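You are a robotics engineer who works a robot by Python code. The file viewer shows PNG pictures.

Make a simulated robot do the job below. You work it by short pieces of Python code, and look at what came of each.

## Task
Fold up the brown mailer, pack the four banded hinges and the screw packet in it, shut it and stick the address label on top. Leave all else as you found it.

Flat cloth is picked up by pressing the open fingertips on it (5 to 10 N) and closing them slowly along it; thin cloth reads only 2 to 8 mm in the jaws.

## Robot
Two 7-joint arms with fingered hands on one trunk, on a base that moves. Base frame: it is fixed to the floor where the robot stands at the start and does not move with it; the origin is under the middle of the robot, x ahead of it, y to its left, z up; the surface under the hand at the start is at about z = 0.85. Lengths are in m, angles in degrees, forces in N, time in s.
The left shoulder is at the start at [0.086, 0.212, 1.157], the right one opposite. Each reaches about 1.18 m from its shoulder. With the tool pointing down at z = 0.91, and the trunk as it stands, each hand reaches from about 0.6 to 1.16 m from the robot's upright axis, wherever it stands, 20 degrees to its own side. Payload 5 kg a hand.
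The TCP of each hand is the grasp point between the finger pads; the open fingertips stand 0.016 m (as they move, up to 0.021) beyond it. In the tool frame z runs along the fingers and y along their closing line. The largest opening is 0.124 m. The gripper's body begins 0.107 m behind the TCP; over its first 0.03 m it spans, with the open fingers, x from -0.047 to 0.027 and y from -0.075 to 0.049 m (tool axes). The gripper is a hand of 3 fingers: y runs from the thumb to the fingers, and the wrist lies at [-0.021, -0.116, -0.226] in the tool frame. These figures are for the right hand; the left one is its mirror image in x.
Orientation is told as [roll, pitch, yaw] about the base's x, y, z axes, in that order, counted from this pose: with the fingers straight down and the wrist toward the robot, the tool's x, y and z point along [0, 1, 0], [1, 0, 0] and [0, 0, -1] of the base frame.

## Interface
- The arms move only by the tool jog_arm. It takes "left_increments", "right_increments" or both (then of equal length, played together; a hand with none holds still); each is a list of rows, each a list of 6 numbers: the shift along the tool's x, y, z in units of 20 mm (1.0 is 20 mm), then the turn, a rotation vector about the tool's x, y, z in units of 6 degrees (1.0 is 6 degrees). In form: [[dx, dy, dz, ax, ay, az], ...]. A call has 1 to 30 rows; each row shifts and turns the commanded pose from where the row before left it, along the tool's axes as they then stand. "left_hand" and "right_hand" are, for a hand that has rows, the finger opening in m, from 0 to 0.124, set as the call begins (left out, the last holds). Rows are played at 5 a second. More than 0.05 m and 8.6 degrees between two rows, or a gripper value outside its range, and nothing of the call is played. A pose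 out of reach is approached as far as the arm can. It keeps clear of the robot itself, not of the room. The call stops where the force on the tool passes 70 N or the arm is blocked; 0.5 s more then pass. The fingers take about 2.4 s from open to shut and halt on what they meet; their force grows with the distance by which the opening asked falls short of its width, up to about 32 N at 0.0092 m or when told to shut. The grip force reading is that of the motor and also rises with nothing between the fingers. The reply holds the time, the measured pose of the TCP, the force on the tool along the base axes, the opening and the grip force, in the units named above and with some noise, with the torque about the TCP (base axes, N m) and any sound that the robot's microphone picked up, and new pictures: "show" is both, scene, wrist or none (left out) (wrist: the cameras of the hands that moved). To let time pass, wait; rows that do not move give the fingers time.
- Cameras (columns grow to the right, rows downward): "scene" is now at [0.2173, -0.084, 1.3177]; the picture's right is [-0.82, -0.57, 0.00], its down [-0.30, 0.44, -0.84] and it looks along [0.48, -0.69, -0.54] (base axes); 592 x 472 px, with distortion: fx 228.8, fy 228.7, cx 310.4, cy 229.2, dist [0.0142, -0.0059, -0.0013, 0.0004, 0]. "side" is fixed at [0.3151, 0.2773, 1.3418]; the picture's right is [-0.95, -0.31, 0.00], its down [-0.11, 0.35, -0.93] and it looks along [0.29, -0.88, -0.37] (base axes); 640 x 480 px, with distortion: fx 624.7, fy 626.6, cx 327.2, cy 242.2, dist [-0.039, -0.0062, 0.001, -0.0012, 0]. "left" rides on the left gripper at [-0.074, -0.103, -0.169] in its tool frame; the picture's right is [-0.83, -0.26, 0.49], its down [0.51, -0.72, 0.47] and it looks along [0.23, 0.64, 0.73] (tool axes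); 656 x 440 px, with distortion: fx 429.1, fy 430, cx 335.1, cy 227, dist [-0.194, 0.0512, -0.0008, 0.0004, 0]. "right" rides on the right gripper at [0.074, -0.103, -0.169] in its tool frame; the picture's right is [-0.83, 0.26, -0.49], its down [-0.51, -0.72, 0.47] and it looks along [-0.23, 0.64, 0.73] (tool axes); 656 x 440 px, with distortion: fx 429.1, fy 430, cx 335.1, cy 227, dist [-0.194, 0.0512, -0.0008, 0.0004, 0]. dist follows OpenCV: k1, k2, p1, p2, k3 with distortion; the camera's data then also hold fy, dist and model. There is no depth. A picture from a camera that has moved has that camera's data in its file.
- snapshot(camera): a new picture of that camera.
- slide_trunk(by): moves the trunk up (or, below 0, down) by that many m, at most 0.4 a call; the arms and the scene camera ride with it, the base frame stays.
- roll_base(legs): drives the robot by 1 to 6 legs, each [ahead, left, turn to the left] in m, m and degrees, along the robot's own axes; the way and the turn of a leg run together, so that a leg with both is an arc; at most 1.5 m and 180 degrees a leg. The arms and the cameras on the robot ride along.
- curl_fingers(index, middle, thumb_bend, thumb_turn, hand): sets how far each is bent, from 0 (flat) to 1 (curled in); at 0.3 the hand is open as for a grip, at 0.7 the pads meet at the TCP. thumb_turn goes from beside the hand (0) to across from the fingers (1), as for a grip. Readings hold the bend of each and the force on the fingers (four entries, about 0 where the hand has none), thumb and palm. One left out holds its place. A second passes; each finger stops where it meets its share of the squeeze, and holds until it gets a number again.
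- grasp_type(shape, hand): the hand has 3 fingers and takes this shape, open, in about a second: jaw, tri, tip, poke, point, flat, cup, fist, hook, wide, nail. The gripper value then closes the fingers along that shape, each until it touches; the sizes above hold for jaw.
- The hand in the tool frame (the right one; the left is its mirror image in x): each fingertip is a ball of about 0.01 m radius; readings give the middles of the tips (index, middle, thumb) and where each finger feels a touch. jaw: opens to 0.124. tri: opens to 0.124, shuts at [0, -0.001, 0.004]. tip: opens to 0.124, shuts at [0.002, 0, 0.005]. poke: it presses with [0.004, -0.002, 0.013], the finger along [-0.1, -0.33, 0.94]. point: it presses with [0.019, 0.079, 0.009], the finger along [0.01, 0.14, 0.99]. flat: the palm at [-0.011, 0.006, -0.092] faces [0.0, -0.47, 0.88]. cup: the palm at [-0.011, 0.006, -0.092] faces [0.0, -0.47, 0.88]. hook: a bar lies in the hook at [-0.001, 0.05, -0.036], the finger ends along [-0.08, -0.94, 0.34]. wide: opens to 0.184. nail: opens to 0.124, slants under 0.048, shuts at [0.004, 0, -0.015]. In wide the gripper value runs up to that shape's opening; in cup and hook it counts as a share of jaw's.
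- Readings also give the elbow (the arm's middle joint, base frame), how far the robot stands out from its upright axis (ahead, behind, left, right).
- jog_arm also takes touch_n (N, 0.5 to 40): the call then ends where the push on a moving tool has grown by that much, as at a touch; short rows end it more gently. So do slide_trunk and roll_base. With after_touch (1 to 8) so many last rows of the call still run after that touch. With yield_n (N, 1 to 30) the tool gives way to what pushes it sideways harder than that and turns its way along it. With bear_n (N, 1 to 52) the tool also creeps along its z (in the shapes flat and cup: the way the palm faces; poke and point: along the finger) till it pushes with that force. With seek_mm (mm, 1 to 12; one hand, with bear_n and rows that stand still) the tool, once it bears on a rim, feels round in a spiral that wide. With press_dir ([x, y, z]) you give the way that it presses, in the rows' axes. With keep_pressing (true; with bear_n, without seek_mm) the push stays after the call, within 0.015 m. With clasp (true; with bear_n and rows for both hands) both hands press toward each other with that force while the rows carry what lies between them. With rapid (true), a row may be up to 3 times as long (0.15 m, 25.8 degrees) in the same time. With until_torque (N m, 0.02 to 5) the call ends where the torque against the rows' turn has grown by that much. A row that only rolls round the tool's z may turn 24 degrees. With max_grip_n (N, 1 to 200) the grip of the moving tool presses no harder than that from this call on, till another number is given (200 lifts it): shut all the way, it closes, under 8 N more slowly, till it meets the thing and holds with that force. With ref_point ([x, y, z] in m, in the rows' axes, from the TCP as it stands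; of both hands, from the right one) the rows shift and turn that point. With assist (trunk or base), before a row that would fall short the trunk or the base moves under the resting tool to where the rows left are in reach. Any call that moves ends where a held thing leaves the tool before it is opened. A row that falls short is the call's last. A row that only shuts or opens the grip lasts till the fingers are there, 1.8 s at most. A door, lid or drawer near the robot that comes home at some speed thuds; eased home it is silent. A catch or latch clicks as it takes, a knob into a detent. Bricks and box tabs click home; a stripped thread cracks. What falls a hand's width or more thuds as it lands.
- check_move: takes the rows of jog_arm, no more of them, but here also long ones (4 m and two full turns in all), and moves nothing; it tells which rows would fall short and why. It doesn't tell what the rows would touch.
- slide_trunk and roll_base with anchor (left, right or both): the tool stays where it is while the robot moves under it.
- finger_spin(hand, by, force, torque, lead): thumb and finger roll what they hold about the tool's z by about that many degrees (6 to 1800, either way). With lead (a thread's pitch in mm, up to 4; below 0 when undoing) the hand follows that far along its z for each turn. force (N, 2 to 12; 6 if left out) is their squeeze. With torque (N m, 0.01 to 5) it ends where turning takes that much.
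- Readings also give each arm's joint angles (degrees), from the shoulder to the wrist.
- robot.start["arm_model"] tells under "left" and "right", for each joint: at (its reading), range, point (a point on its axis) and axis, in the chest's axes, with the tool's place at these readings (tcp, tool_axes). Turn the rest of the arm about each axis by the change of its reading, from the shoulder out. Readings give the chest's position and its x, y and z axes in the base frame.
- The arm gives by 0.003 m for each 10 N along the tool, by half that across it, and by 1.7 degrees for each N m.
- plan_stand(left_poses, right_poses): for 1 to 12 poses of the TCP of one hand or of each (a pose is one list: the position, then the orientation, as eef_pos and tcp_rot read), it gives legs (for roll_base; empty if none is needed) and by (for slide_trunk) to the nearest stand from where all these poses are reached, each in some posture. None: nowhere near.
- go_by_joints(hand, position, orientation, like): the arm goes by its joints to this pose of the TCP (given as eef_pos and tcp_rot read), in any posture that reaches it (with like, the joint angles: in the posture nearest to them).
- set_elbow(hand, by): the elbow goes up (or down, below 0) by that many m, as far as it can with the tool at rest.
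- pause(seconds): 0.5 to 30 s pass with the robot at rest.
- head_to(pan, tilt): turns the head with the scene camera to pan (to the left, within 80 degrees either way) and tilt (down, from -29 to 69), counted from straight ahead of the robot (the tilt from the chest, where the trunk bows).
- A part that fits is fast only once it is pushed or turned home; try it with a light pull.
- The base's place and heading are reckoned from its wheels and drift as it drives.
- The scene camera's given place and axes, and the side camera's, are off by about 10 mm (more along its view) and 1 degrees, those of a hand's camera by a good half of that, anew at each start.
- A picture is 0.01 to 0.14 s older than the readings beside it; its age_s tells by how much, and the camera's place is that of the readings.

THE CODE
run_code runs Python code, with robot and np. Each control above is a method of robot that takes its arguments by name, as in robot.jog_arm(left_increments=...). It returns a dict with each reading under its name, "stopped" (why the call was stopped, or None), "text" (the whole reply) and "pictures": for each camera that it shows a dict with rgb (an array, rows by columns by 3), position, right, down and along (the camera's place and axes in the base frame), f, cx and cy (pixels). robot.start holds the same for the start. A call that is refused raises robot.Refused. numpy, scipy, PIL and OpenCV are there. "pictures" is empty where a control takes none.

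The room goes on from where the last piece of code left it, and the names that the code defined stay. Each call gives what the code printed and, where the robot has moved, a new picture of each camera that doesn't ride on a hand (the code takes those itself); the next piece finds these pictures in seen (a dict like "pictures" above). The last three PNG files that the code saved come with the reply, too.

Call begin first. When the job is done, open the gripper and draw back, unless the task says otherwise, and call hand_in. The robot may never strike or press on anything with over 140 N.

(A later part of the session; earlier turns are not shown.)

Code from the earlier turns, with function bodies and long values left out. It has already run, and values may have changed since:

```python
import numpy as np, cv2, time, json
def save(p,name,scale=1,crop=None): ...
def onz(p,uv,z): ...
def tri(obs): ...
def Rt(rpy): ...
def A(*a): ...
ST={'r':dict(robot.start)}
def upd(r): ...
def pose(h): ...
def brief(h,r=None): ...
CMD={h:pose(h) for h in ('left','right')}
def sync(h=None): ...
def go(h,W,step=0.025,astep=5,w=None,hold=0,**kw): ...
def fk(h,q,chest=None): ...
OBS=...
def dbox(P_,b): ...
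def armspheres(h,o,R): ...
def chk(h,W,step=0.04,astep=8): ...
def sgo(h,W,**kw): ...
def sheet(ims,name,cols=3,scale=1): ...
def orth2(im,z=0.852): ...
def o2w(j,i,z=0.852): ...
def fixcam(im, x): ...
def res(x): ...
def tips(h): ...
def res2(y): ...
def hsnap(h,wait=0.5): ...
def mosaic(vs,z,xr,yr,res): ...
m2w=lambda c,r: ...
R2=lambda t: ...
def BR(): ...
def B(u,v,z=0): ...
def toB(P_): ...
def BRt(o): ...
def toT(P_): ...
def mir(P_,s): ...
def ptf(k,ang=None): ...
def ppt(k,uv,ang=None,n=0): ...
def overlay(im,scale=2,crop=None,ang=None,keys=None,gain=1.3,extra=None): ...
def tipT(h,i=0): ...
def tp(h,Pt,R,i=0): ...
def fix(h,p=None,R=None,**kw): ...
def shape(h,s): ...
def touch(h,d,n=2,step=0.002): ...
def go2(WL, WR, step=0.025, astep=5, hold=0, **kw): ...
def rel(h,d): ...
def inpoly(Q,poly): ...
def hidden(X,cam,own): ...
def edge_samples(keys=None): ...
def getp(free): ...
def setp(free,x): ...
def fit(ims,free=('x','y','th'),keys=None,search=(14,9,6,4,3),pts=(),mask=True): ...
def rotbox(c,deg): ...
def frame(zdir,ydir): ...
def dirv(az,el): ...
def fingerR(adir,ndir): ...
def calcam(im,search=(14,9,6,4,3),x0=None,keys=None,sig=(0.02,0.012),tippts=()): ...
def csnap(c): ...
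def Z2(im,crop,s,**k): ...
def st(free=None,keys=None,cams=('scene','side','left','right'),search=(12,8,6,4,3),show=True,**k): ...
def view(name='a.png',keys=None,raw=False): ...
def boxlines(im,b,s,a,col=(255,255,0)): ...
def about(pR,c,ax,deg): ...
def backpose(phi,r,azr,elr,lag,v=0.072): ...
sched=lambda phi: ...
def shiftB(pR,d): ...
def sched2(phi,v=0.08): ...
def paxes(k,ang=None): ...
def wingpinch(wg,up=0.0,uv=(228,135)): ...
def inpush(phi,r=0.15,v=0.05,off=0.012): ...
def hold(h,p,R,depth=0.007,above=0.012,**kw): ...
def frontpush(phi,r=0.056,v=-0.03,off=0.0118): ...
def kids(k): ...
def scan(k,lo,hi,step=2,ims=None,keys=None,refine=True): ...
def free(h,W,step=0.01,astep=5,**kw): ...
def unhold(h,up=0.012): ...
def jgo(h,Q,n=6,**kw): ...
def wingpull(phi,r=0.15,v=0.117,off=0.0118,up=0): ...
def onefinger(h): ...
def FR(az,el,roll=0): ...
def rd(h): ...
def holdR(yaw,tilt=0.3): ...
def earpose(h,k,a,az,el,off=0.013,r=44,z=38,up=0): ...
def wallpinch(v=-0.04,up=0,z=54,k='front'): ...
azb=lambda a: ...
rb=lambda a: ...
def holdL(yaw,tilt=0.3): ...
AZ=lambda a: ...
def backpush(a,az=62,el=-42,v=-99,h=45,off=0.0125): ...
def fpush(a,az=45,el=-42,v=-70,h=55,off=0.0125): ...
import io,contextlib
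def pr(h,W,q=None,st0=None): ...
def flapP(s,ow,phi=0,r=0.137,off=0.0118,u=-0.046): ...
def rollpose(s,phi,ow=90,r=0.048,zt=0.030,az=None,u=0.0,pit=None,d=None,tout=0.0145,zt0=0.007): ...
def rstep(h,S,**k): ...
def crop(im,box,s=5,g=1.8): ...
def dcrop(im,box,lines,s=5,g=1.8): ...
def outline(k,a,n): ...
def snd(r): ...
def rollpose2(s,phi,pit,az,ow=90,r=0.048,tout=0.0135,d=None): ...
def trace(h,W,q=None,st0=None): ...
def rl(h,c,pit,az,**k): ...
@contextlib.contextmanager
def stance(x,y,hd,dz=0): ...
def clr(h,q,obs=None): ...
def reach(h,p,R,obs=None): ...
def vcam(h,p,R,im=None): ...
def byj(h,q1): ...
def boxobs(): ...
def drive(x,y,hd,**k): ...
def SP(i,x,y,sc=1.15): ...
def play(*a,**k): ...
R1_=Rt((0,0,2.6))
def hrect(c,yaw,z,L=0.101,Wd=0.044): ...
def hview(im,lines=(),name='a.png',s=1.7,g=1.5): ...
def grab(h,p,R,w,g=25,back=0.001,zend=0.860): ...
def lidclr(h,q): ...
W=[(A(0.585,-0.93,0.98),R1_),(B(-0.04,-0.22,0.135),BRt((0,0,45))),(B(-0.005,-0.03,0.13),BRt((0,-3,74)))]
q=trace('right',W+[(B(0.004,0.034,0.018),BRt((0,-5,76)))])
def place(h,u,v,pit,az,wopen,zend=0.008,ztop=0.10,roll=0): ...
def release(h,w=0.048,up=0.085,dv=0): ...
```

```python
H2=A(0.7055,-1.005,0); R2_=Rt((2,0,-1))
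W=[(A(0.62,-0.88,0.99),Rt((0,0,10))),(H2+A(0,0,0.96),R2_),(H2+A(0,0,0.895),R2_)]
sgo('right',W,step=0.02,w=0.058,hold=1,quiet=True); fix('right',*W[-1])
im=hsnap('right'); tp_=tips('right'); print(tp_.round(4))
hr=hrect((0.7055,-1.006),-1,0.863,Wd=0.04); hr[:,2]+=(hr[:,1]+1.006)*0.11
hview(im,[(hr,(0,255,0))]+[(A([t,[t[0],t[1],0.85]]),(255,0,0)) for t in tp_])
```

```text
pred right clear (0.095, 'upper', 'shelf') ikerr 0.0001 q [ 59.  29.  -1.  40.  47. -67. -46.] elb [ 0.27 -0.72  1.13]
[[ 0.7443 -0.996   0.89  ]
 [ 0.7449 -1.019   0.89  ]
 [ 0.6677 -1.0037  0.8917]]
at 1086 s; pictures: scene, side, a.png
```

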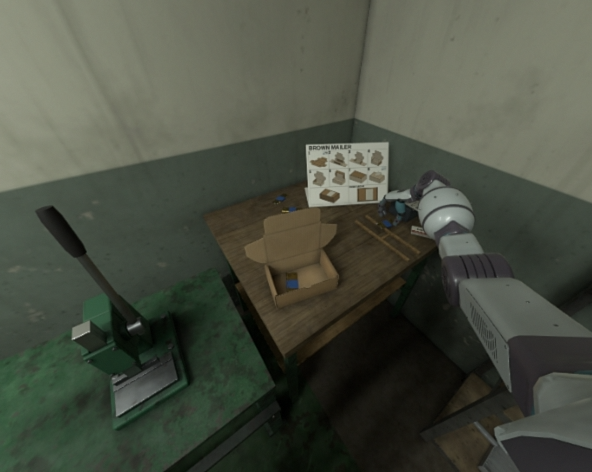

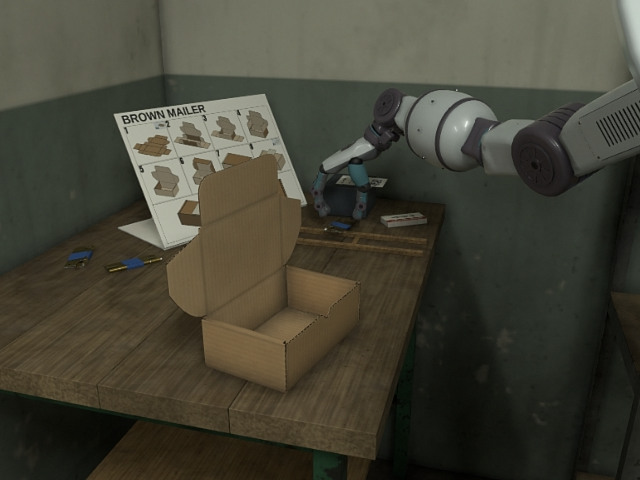

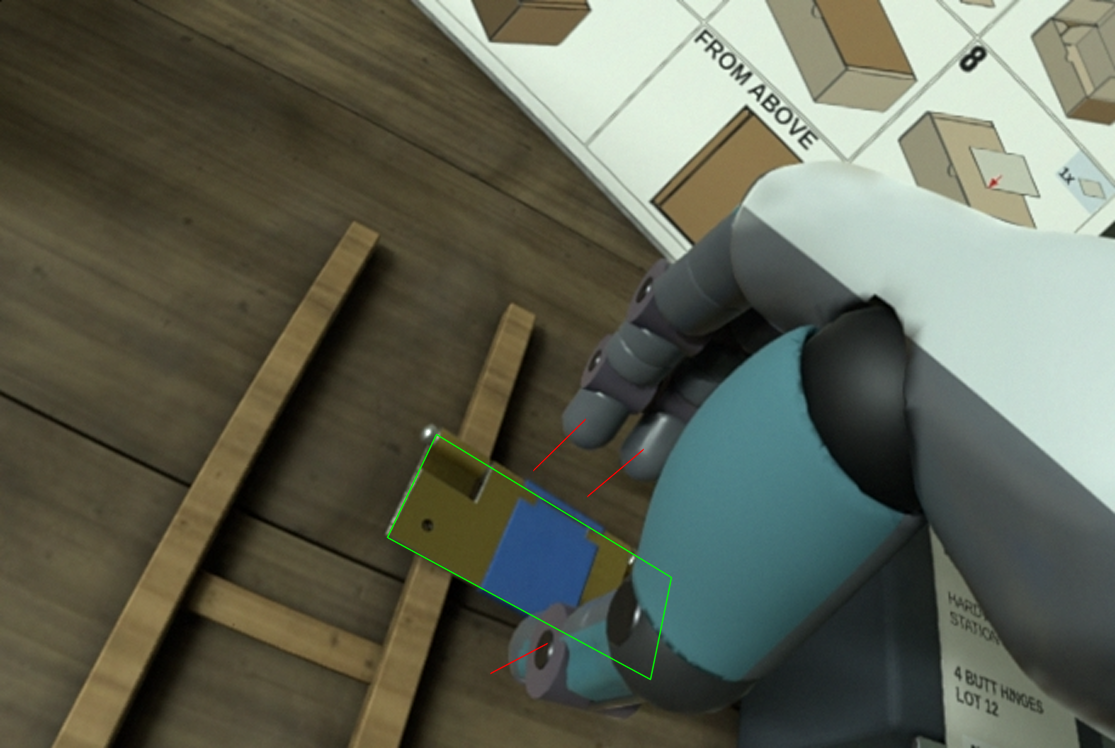

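```python
grab('right',(0.7065,-1.005),R2_,0.058,back=0.0)
r=go('right',[rel('right',(0,0,0.03))],step=0.004,hold=2,quiet=True); brief('right')
im=hsnap('right'); hview(im,s=1.3); print(ST['r']['right_force'],ST['r']['right_touch'])
```

```text
down [0.7069, -1.0059, 0.8657] [0.2, -0.4, 0.7] [0.0, 0.8, 0.0, 0.0, 0.1, 0.0] stopped in row 12 (right hand): the force on the tool change
right pos [0.7079, -1.0042, 0.8712] rot [1.8, 0.5, -1.4] F [3.0, -0.4, 8.7] w 0.0293 ff [13.6, 6.1, 0.1, 0.1, 22.4, 0.0] elb [0.2814, -0.721, 1.136] q [60.2, 28.6, -1.7, 35.1, 46.3, -64.4, -47.7] 
right pos [0.7099, -1.0035, 0.8932] rot [1.7, 0.4, -1.3] F [-0.4, 0.2, -0.3] w 0.0168 ff [0.1, 0.1, 0.1, 0.0, 0.0, 0.0] elb [0.2723, -0.7218, 1.1331] q [59.5, 29.3, -1.6, 39.0, 46.1, -66.8, -45.5] STOP stopped in row 9 (right hand): the held thing left the tool; the commanded pose is now the measured one
   err mm [ 3.4  1.5 -2.5] deg [-0.3  0.4 -0.3]
right pos [0.7099, -1.0035, 0.8932] rot [1.7, 0.4, -1.3] F [-0.4, 0.2, -0.3] w 0.0168 ff [0.1, 0.1, 0.1, 0.0, 0.0, 0.0] elb [0.2723, -0.7218, 1.1331] q [59.5, 29.3, -1.6, 39.0, 46.1, -66.8, -45.5] STOP stopped in row 9 (right hand): the held thing left the tool; the commanded pose is now the measured one
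[-0.8, 0.0, -0.3] [[0.0084, 0.0166, 0.0052], [-0.016, 0.0168, 0.005], [-0.0053, -0.0229, 0.0122]]
at 1095 s; pictures: scene, side, a.png
```

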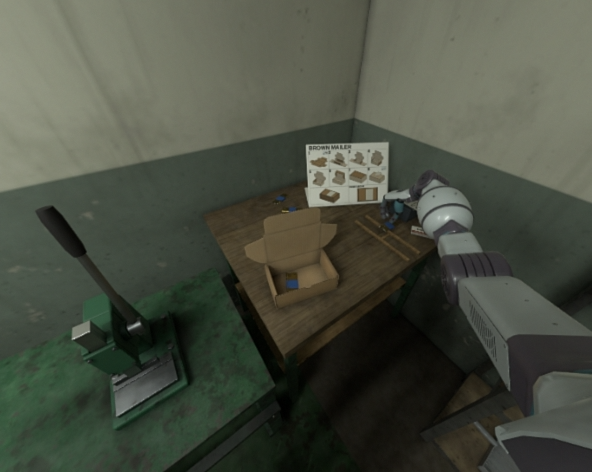

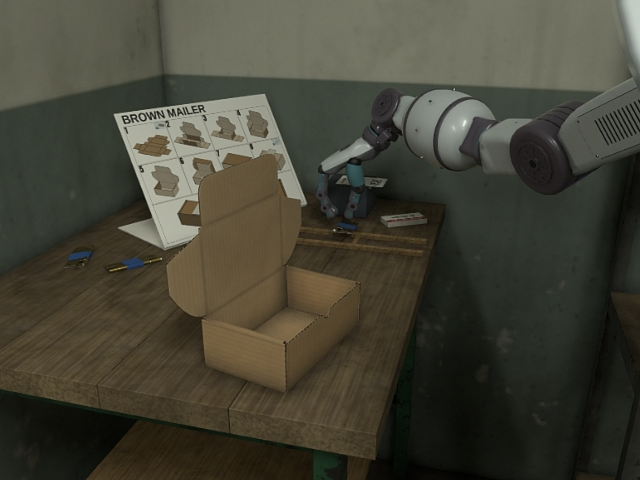

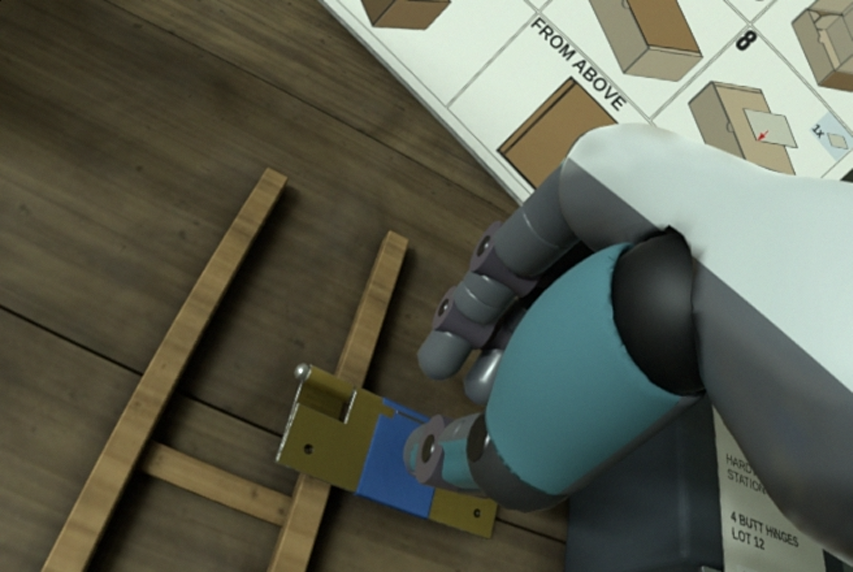

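```python
go('right',[rel('right',(0,0,0.02))],quiet=True)
shape('right','nail')
for w_ in (0.06,0.052,0.046,0.038):
    r=go('right',[rel('right',(0,0,0))],w=w_,hold=5,quiet=True); print(w_,r['right_grip_width'],r['right_fingertips'],r['right_bend'])
r=go('right',[rel('right',(0,0,0))],w=0.05,hold=5,quiet=True)
I1=hsnap('right')
go('right',[(A(0.68,-1.03,0.975),Rt((0,10,-15)))],step=0.015,hold=2,quiet=True); I2=hsnap('right')
sheet([np.clip(s['rgb']*1.5,0,255).astype('u1') for s in (I1,I2)],'a.png',1,1.7)
```

```text
right nail [[0.0017, 0.0704, 0.003], [-0.0131, -0.0044, -0.0561], [0.0002, -0.0723, 0.0016]]
0.06 0.0602 [[0.0007, 0.0392, -0.0052], [-0.0137, -0.0047, -0.0575], [0.0002, -0.0414, -0.0054]] [0.54, 0.93, 0.44, 1.0]
0.052 0.0514 [[0.0015, 0.0364, -0.0126], [-0.0137, -0.0047, -0.0575], [0.0016, -0.0374, -0.0133]] [0.61, 0.93, 0.43, 1.0]
0.046 0.046 [[0.0028, 0.0334, -0.0147], [-0.0137, -0.0047, -0.0575], [0.0024, -0.0343, -0.016]] [0.65, 0.93, 0.45, 1.0]
0.038 0.0372 [[0.0036, 0.0283, -0.0138], [-0.0137, -0.0047, -0.0575], [0.003, -0.0303, -0.0161]] [0.69, 0.93, 0.5, 1.0]
at 1109 s; pictures: scene, side, a.png
```

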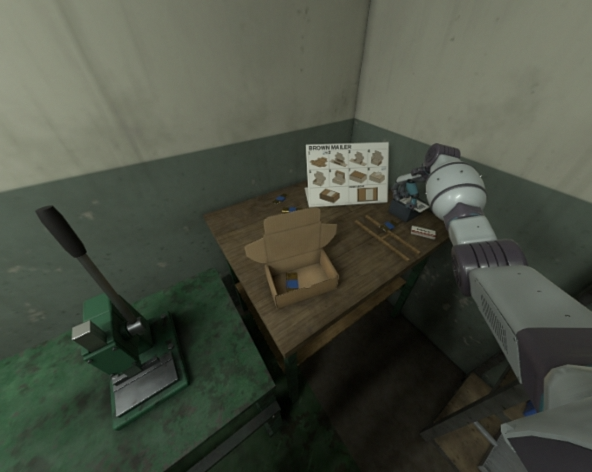

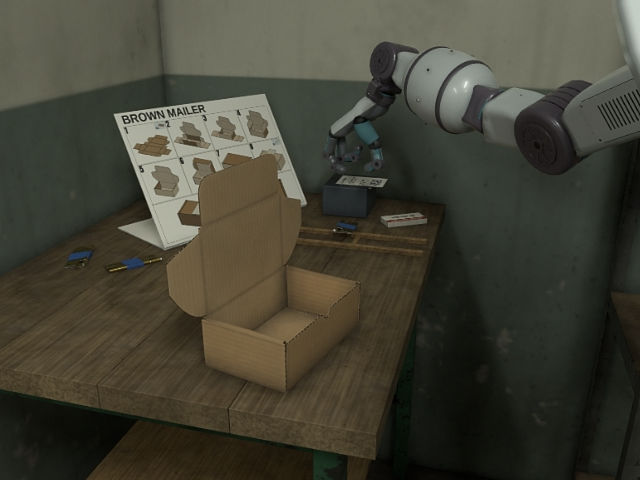

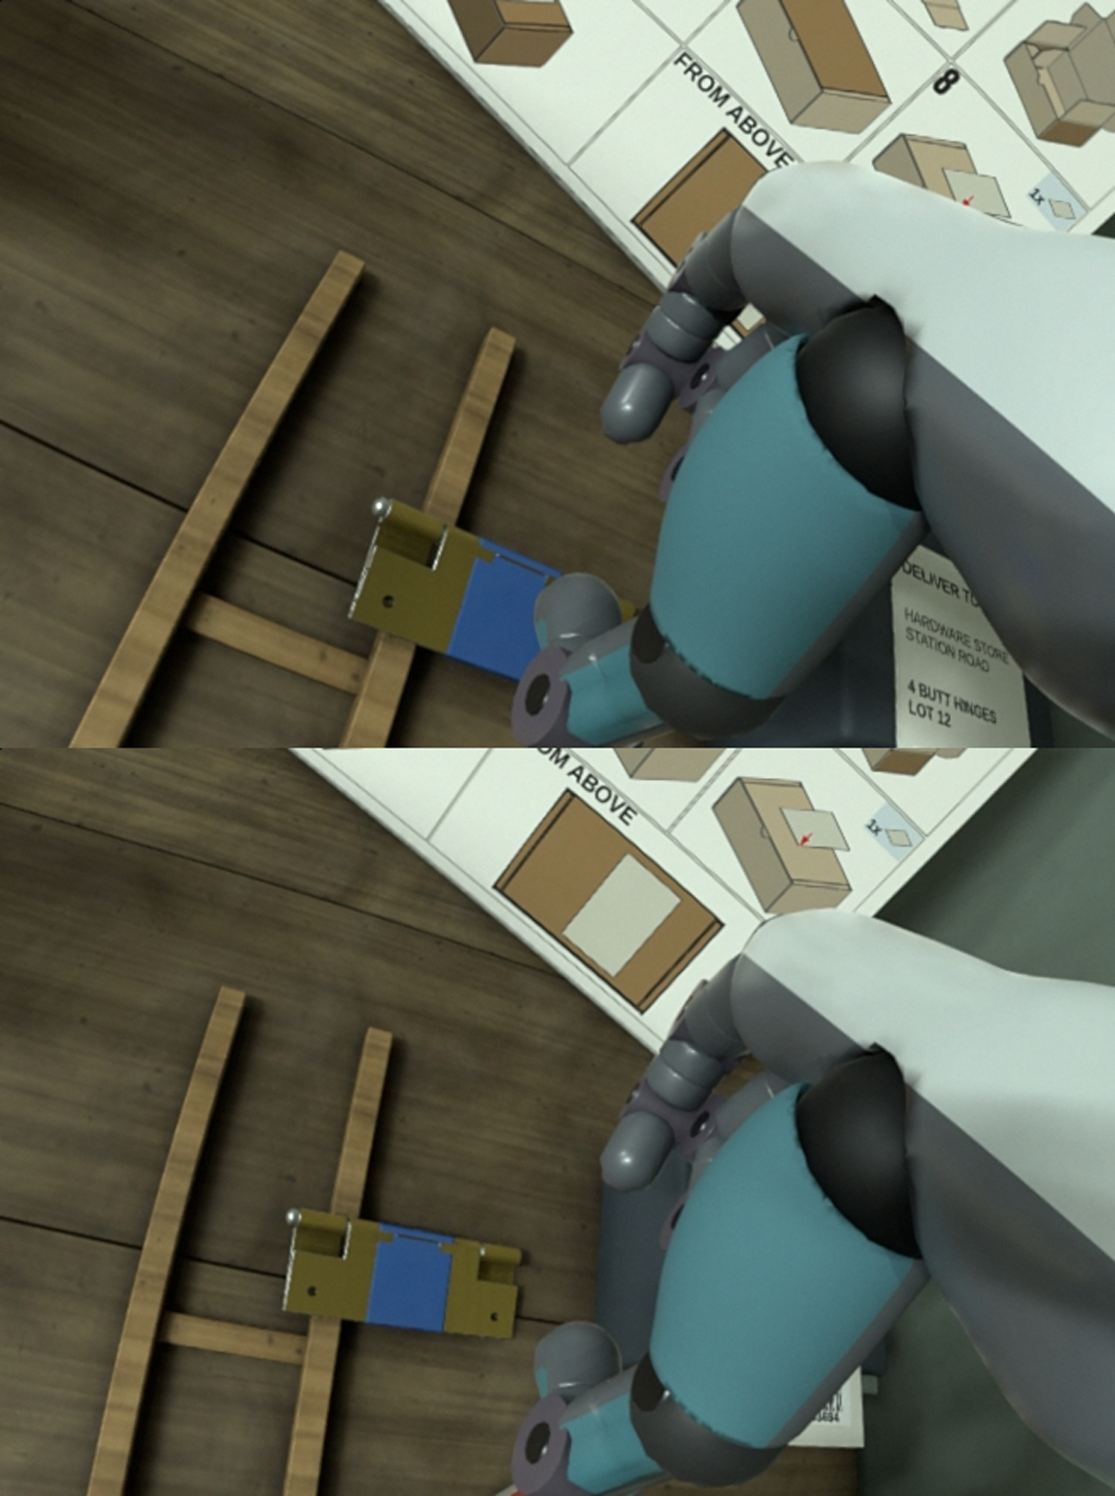

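```python
CARDIM=I2
def P7(x,y,s=1.7): return ((x+0.5)/s-0.5,(y+0.5)/s-0.5)
nl=tri([(I1,P7(350,617)),(I2,P7(284,561))]); bl=tri([(I1,P7(381,508)),(I2,P7(294,469))]); print(nl,bl)
nr=onz(I2,P7(513,589),0.856)[0]; fr=onz(I2,P7(521,501),0.857)[0]; fl=onz(I2,P7(303,462),0.870)[0]; nl=onz(I2,P7(287,562),0.868)[0]
print(nl,nr,fl,fr)
c=(nl+nr+fl+fr)/4; d=(nl+fl-nr-fr); yaw=np.degrees(np.arctan2(d[1],d[0]))-90; print(c,yaw,np.linalg.norm(fl-nl),np.linalg.norm(d)/2)
Rn=Rt((0,0,yaw)); pn=c-Rn@A(0.002,-0.0005,0); pn[2]=0.885
sgo('right',[(A(pn[0],pn[1],0.95),Rn),(pn,Rn)],step=0.015,hold=1,quiet=True); fix('right',pn,Rn)
im=hsnap('right'); tp_=tips('right'); print(tp_.round(4))
hview(im,[(A([nl,nr,fr,fl,nl]),(0,255,0))]+[(A([t,[t[0],t[1],0.85]]),(255,0,0)) for t in tp_[[0,2]]])
```

```text
(array([ 0.6682, -0.9569,  0.8577]), [array([-0.1, -0.1]), array([-0.,  0.])]) (array([ 0.7056, -0.9515,  0.8612]), [array([0.2, 0.1]), array([-0.3, -0.1])])
[ 0.6665 -0.9575  0.868 ] [ 0.6771 -1.0569  0.856 ] [ 0.7068 -0.9541  0.87  ] [ 0.7179 -1.0547  0.857 ]
[ 0.6921 -1.0058  0.8627] 6.186196753814485 0.04052124145966329 0.10139791564816784
  pred right clear (0.115, 'wrist', 'disp') ikerr 0.0000 q [ 59.  30.  -2.  38.  50. -68. -55.] elb [ 0.27 -0.73  1.13]
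[[ 0.7243 -1.0012  0.9003]
 [ 0.6876 -1.0222  0.9445]
 [ 0.6556 -1.0091  0.9017]]
at 1113 s; pictures: scene, side, a.png
```

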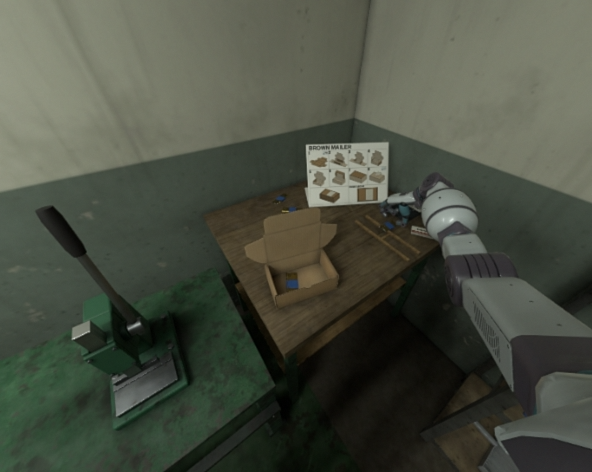

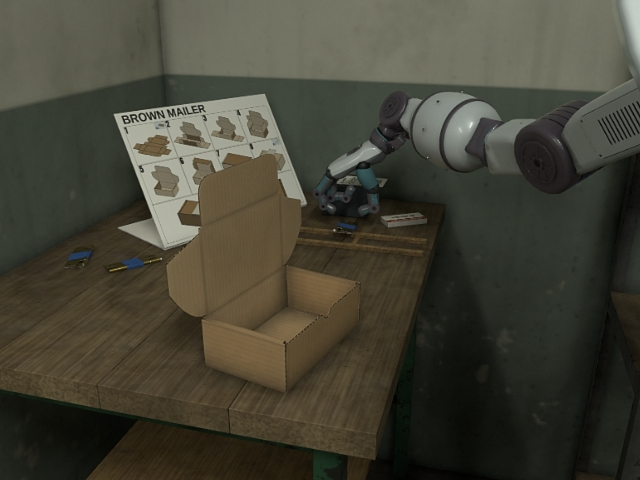

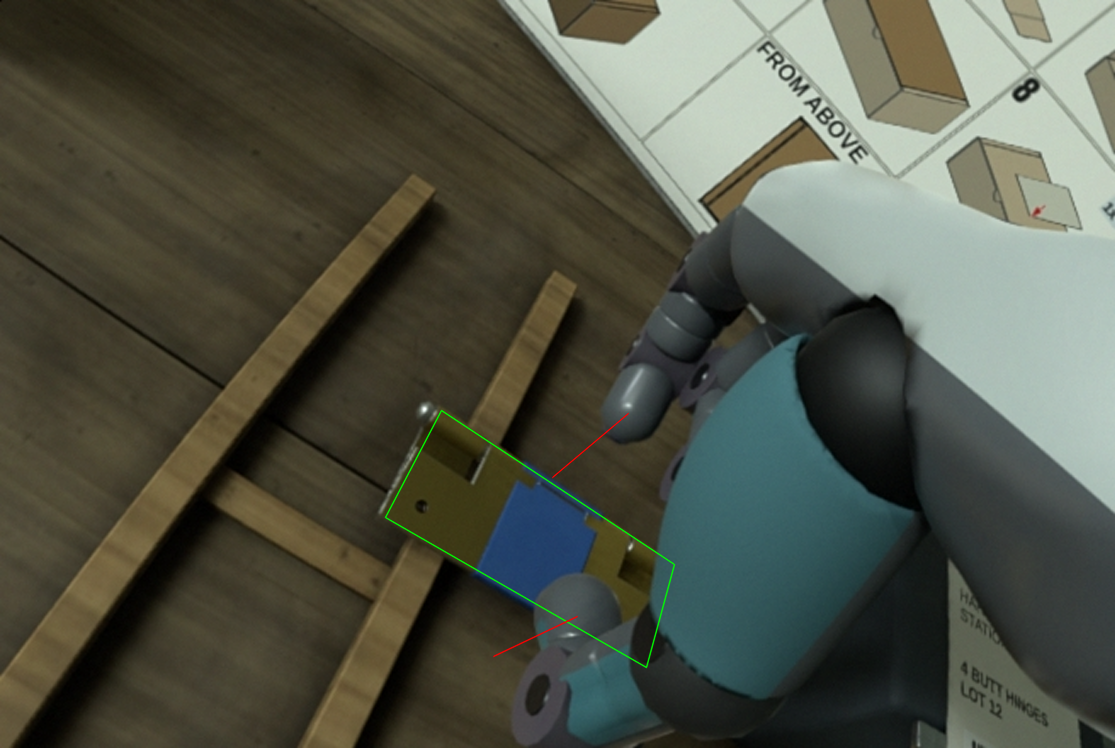

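```python
def nailgrab(h,p,R,w=0.05,g=14):
    fix(h,A(p[0],p[1],0.865),R,w=w)
    with contextlib.redirect_stdout(io.StringIO()): r=go(h,[(A(p[0],p[1],0.838),R)],step=0.003,touch_n=2,quiet=True)
    print('down',r[h+'_eef_pos'],r[h+'_force'],r[h+'_finger forces'],tips(h)[[0,2]].round(4).tolist(),(r['stopped'] or '')[:50])
    if tips(h)[[0,2],2].min()>0.8655: print('too high'); return False
    z=[[0,0,0,0,0,0]]
    r=upd(robot.jog_arm(**{h+'_increments':z*4},bear_n=3)); print('bear',r[h+'_eef_pos'],r[h+'_finger forces'])
    r=upd(robot.jog_arm(**{h+'_increments':z*10,h+'_hand':0.0},bear_n=3,max_grip_n=6)); print('shut',r[h+'_eef_pos'],r[h+'_grip_width'],r[h+'_finger forces'],r[h+'_touch'],r['stopped'])
    r=upd(robot.jog_arm(**{h+'_increments':z*5,h+'_hand':0.0},max_grip_n=g)); print('firm',r[h+'_eef_pos'],r[h+'_grip_width'],r[h+'_force'],r[h+'_finger forces'],r[h+'_touch'],r['stopped'])
    sync(h); return True
if nailgrab('right',pn+A(0.002,0,0),Rn):
    r=go('right',[rel('right',(0,0,0.025))],step=0.004,hold=2,quiet=True); brief('right')
im=hsnap('right'); hview(im,s=1.3); print(ST['r']['right_force'],ST['r']['right_touch'])
```

```text
down [0.6956, -1.0075, 0.8491] [-1.0, -0.1, 2.6] [2.0, 0.0, 0.0, 0.0, 0.1, 0.0] [[0.7291, -1.0005, 0.8622], [0.6603, -1.0086, 0.864]] stopped in row 8 (right hand): the force on the to
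bear [0.695, -1.0075, 0.8479] [2.7, 0.0, 0.0, 0.0, 0.0, 0.0]
shut [0.6952, -1.0078, 0.8471] 0.0359 [6.2, 0.1, 0.1, 0.0, 7.1, 0.0] [[0.0041, 0.0211, -0.0143], None, [0.0024, -0.021, -0.0132]] None
firm [0.6954, -1.0077, 0.8475] 0.0346 [0.0, -0.6, 4.1] [12.6, 0.1, 0.0, 0.0, 13.1, 0.1] [[0.0038, 0.0205, -0.0134], None, [0.0038, -0.0222, -0.0129]] None
right pos [0.6969, -1.0068, 0.8694] rot [-0.2, 0.2, 6.2] F [-0.1, -0.4, -0.1] w 0.0131 ff [0.0, 0.0, 0.0, 0.0, 0.0, 0.0] elb [0.275, -0.7238, 1.1355] q [60.0, 29.4, -1.5, 34.8, 49.2, -66.7, -56.9] STOP stopped in row 9 (right hand): the held thing left the tool; the commanded pose is now the measured one
   err mm [ 1.5  0.9 -3.1] deg [ 0.  -0.1 -0.1]
right pos [0.6969, -1.0068, 0.8694] rot [-0.2, 0.2, 6.2] F [-0.1, -0.4, -0.1] w 0.0131 ff [0.0, 0.0, 0.0, 0.0, 0.0, 0.0] elb [0.275, -0.7238, 1.1355] q [60.0, 29.4, -1.5, 34.8, 49.2, -66.7, -56.9] STOP stopped in row 9 (right hand): the held thing left the tool; the commanded pose is now the measured one
[1.1, 0.4, 0.4] [[0.0038, 0.0205, -0.0134], None, [0.0038, -0.0222, -0.0129]]
at 1124 s; pictures: scene, side, a.png
```

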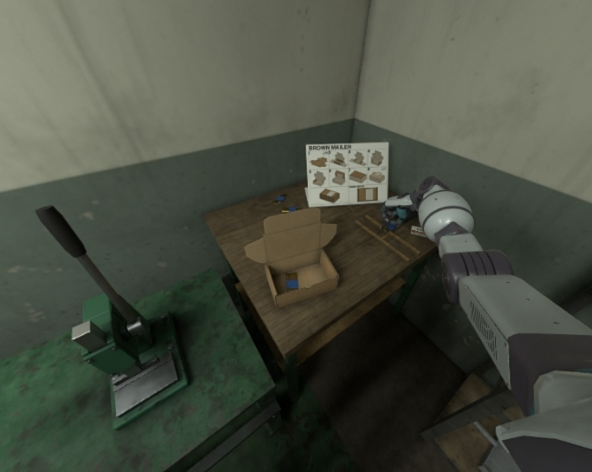

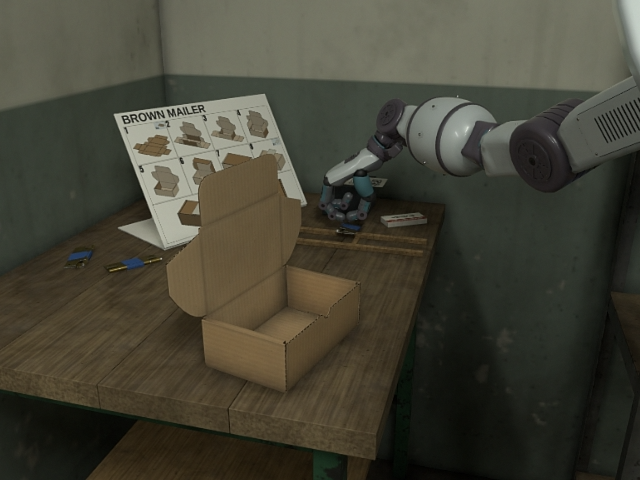

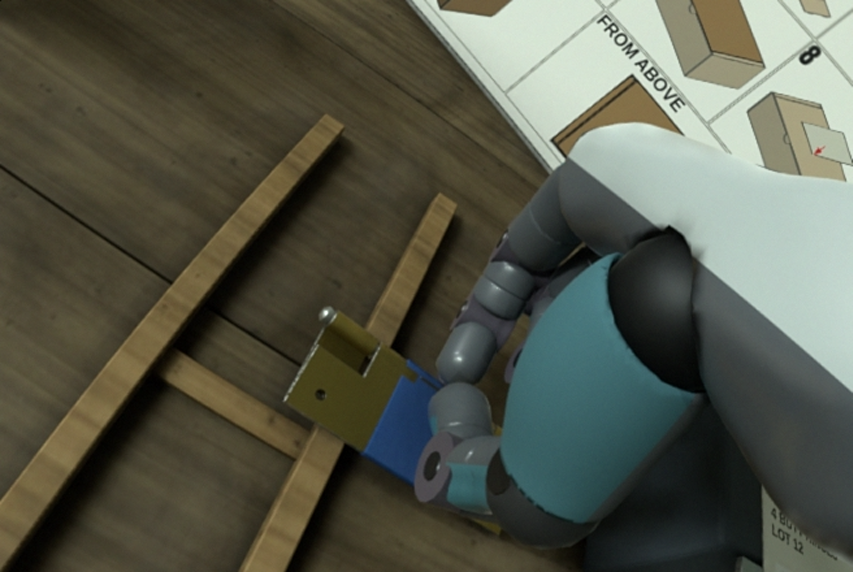

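```python
r=go('right',[rel('right',(0,0,0.03))],w=0.05,hold=2,quiet=True)
go('right',[(A(0.68,-1.03,0.975),Rt((0,10,-15)))],step=0.015,hold=2,quiet=True); I2=hsnap('right')
save(crop(I2,(130,220,330,370),6,1.6),'a.png')
```

```text
at 1128 s; pictures: scene, side, a.png
```

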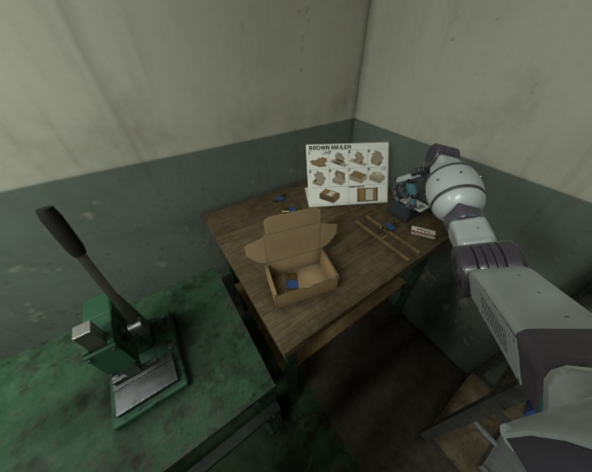

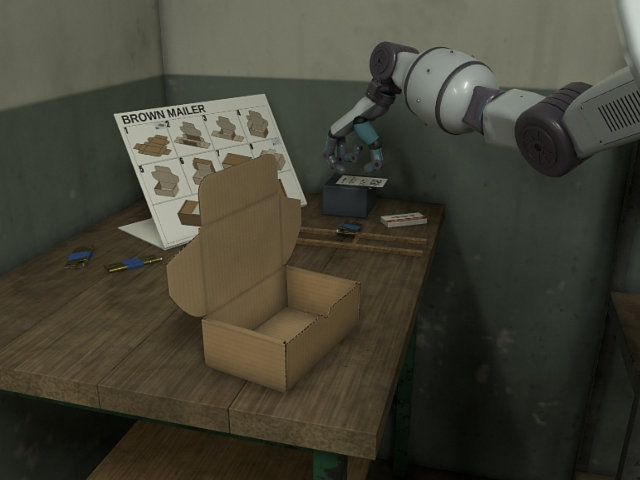

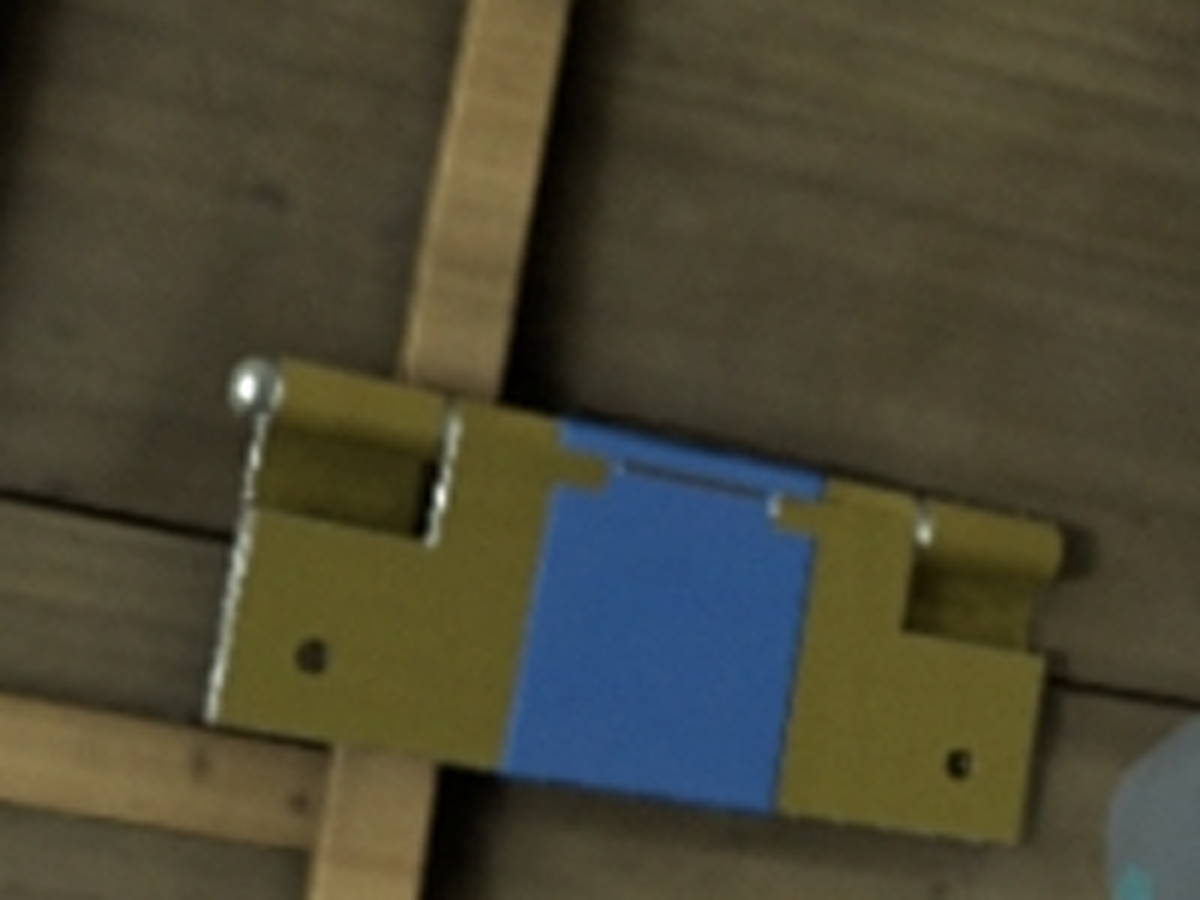

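```python
def CP(x,y,o,s): return (o[0]+(x+0.5)/s-0.5,o[1]+(y+0.5)/s-0.5)
def hfit(im,px,zs):
    nl,nr,fl,fr=[onz(im,p_,z)[0] for p_,z in zip(px,zs)]
    c=(nl+nr+fl+fr)/4; d=(nl+fl-nr-fr); yaw=np.degrees(np.arctan2(d[1],d[0]))-90; print(c.round(4),round(yaw,1),'W',np.linalg.norm(fl+fr-nl-nr).round(4)/2,'L',np.linalg.norm(d).round(4)/2); return c,yaw
c,yaw=hfit(I2,[CP(*p_,(130,220),6) for p_ in ((212,720),(1018,843),(280,358),(1060,525))],(0.863,0.853,0.866,0.855))
Rn=Rt((0,0,yaw)); pn=c-Rn@A(0.003,-0.0005,0); pn[2]=0.885
sgo('right',[(A(pn[0],pn[1],0.95),Rn),(pn,Rn)],step=0.015,hold=1,quiet=True)
def nailgrab(h,p,R,w=0.05,g=5,bear=3):
    fix(h,A(p[0],p[1],0.865),R,w=w); fix(h,A(p[0],p[1],0.865),R)
    with contextlib.redirect_stdout(io.StringIO()): r=go(h,[(A(p[0],p[1],0.838),R)],step=0.003,touch_n=2,quiet=True)
    print('down',r[h+'_eef_pos'],r[h+'_force'],r[h+'_finger forces'],tips(h)[[0,2]].round(4).tolist(),(r['stopped'] or '')[:50])
    if tips(h)[[0,2],2].min()>0.8655: print('too high'); return False
    z=[[0,0,0,0,0,0]]
    r=upd(robot.jog_arm(**{h+'_increments':z*6},bear_n=bear)); print('bear',r[h+'_eef_pos'],r[h+'_finger forces'],tips(h)[[0,2]].round(4).tolist())
    r=upd(robot.jog_arm(**{h+'_increments':z*12,h+'_hand':0.0},bear_n=bear,max_grip_n=g)); print('shut',r[h+'_eef_pos'],r[h+'_grip_width'],r[h+'_finger forces'],r[h+'_touch'],tips(h)[[0,2]].round(4).tolist(),r['stopped'])
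    sync(h); return True
def loglift(h,steps=(0.004,0.004,0.004,0.008)):
    T=[]
    for dz in steps:
        r=go(h,[rel(h,(0,0,dz))],step=0.008,hold=2,quiet=True); T.append(crop(hsnap(h,0),(180,200,460,440),2.5,1.6))
        print(r[h+'_eef_pos'][2],r[h+'_grip_width'],r[h+'_force'],r[h+'_finger forces'],r[h+'_touch'],r[h+'_fingertips'][0],r[h+'_fingertips'][2])
        if r['stopped']: break
    sheet(T,'a.png',2)
if nailgrab('right',pn,Rt((0,-1.5,yaw)),bear=4): loglift('right')
```

```text
[ 0.6823 -1.0032  0.8592] 3.6 W 0.0416 L 0.1022
  pred right clear (0.12, 'wrist', 'disp') ikerr 0.0000 q [ 56.  31.  -1.  43.  49. -69. -51.] elb [ 0.25 -0.73  1.12]
down [0.6838, -1.006, 0.8478] [1.0, 0.4, 0.6] [0.3, 0.0, 0.0, 0.0, 0.4, 0.1] [[0.7184, -1.0006, 0.8625], [0.6468, -1.0048, 0.8612]] stopped in row 8 (right hand): the force on the to
bear [0.6835, -1.006, 0.8478] [0.6, 0.0, 0.0, 0.0, 4.2, 0.1] [[0.7181, -1.0007, 0.8625], [0.6464, -1.006, 0.8615]]
shut [0.684, -1.0048, 0.844] 0.0363 [6.5, 0.0, 0.1, 0.1, 5.3, 0.0] [[0.0047, 0.0211, -0.0113], None, [0.0031, -0.0222, -0.0134]] [[0.7108, -0.999, 0.8589], [0.6532, -1.0043, 0.8589]] None
0.8484 0.0358 [0.4, 0.0, -0.2] [4.1, 0.0, 0.0, 0.0, 4.1, 0.0] [[0.0046, 0.0206, -0.0142], None, [0.0029, -0.0206, -0.0141]] [0.0041, 0.0275, -0.0141] [0.0022, -0.0303, -0.0158]
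0.8502 0.0358 [-0.2, 0.1, -0.7] [4.1, 0.1, 0.0, 0.0, 4.1, 0.1] [[0.0034, 0.0219, -0.0136], None, [0.0034, -0.0204, -0.014]] [0.0041, 0.0275, -0.0141] [0.0022, -0.0303, -0.0158]
0.8547 0.0358 [-0.2, 1.1, -0.3] [4.2, 0.0, 0.0, 0.0, 4.1, 0.0] [[0.0046, 0.0207, -0.0133], None, [0.0035, -0.0212, -0.0145]] [0.0041, 0.0275, -0.0141] [0.0022, -0.0303, -0.0158]
0.8622 0.0358 [-0.2, 0.3, -0.7] [4.3, 0.0, 0.1, 0.0, 4.1, 0.1] [[0.0042, 0.0215, -0.0141], None, [0.0029, -0.0211, -0.0134]] [0.0041, 0.0275, -0.0141] [0.0022, -0.0303, -0.0158]
at 1141 s; pictures: scene, side, a.png
```

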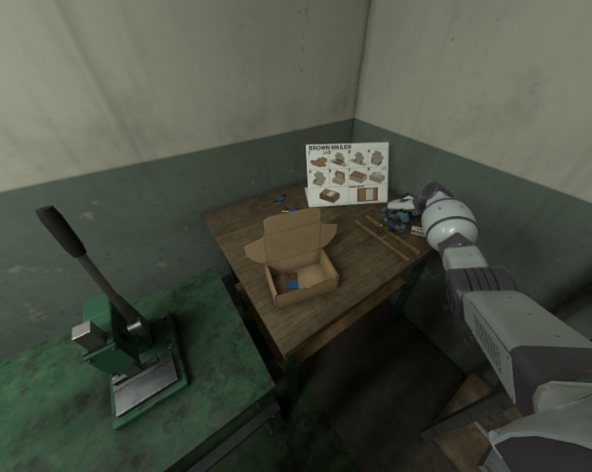

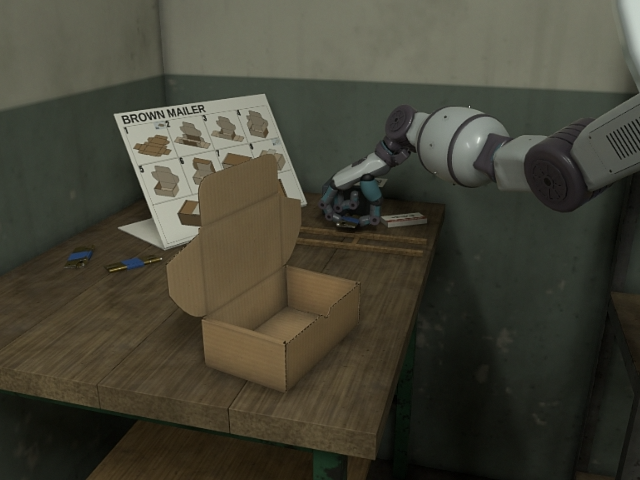

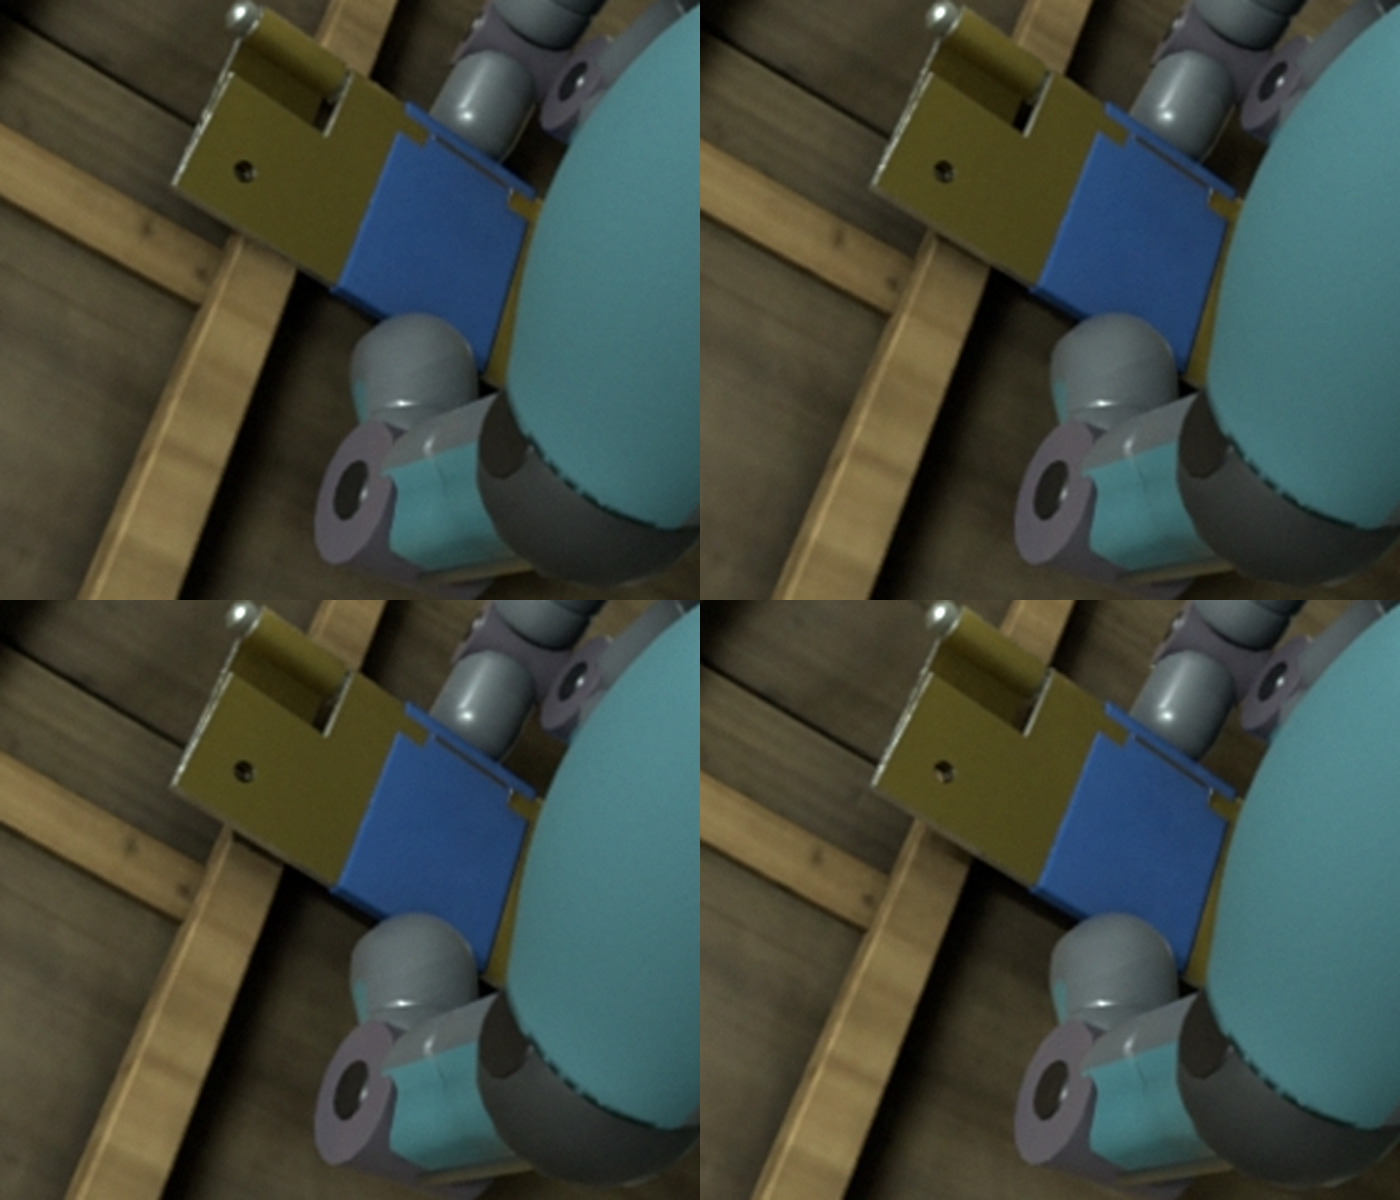

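```python
def carry(h,W,step=0.012,astep=3):
    if not chk(h,W): raise RuntimeError('not clear')
    r=go(h,W,step=step,astep=astep,hold=1,quiet=True); print(r[h+'_grip_width'],r[h+'_finger forces'],r[h+'_touch'],r['stopped']); return r
r=carry('right',[(A(0.68,-0.995,0.885),None),(A(0.65,-0.86,0.885),Rt((0,0,25))),(B(-0.01,-0.23,0.04),BRt((0,0,60))),(B(-0.01,-0.21,0.085),BRt((0,0,70)))])
if not r['stopped']: r=carry('right',[(B(-0.002,-0.02,0.085),BRt((0,0,76)))])
st(show=False,cams=('scene','side','right')); view(raw=True)
```

```text
pred right clear (0.12, 'upper', 'shelf') ikerr 0.0000 q [  35.   31.   -6.   90.   69. -100.  -64.] elb [ 0.15 -0.68  1.02]
0.0358 [4.2, 0.0, 0.0, 0.0, 4.0, 0.0] [[0.0037, 0.0209, -0.0139], None, [0.0042, -0.0215, -0.014]] None
  pred right clear (0.133, 'upper', 'shelf') ikerr 0.0000 q [ 36.  21. -17.  99.  63. -98. -54.] elb [ 0.2  -0.62  0.98]
0.0361 [5.2, 0.0, 0.1, 0.0, 4.8, 0.0] [[0.0046, 0.0213, -0.0143], None, [0.0026, -0.0211, -0.0139]] None
at 1152 s; pictures: scene, side, a.png
```

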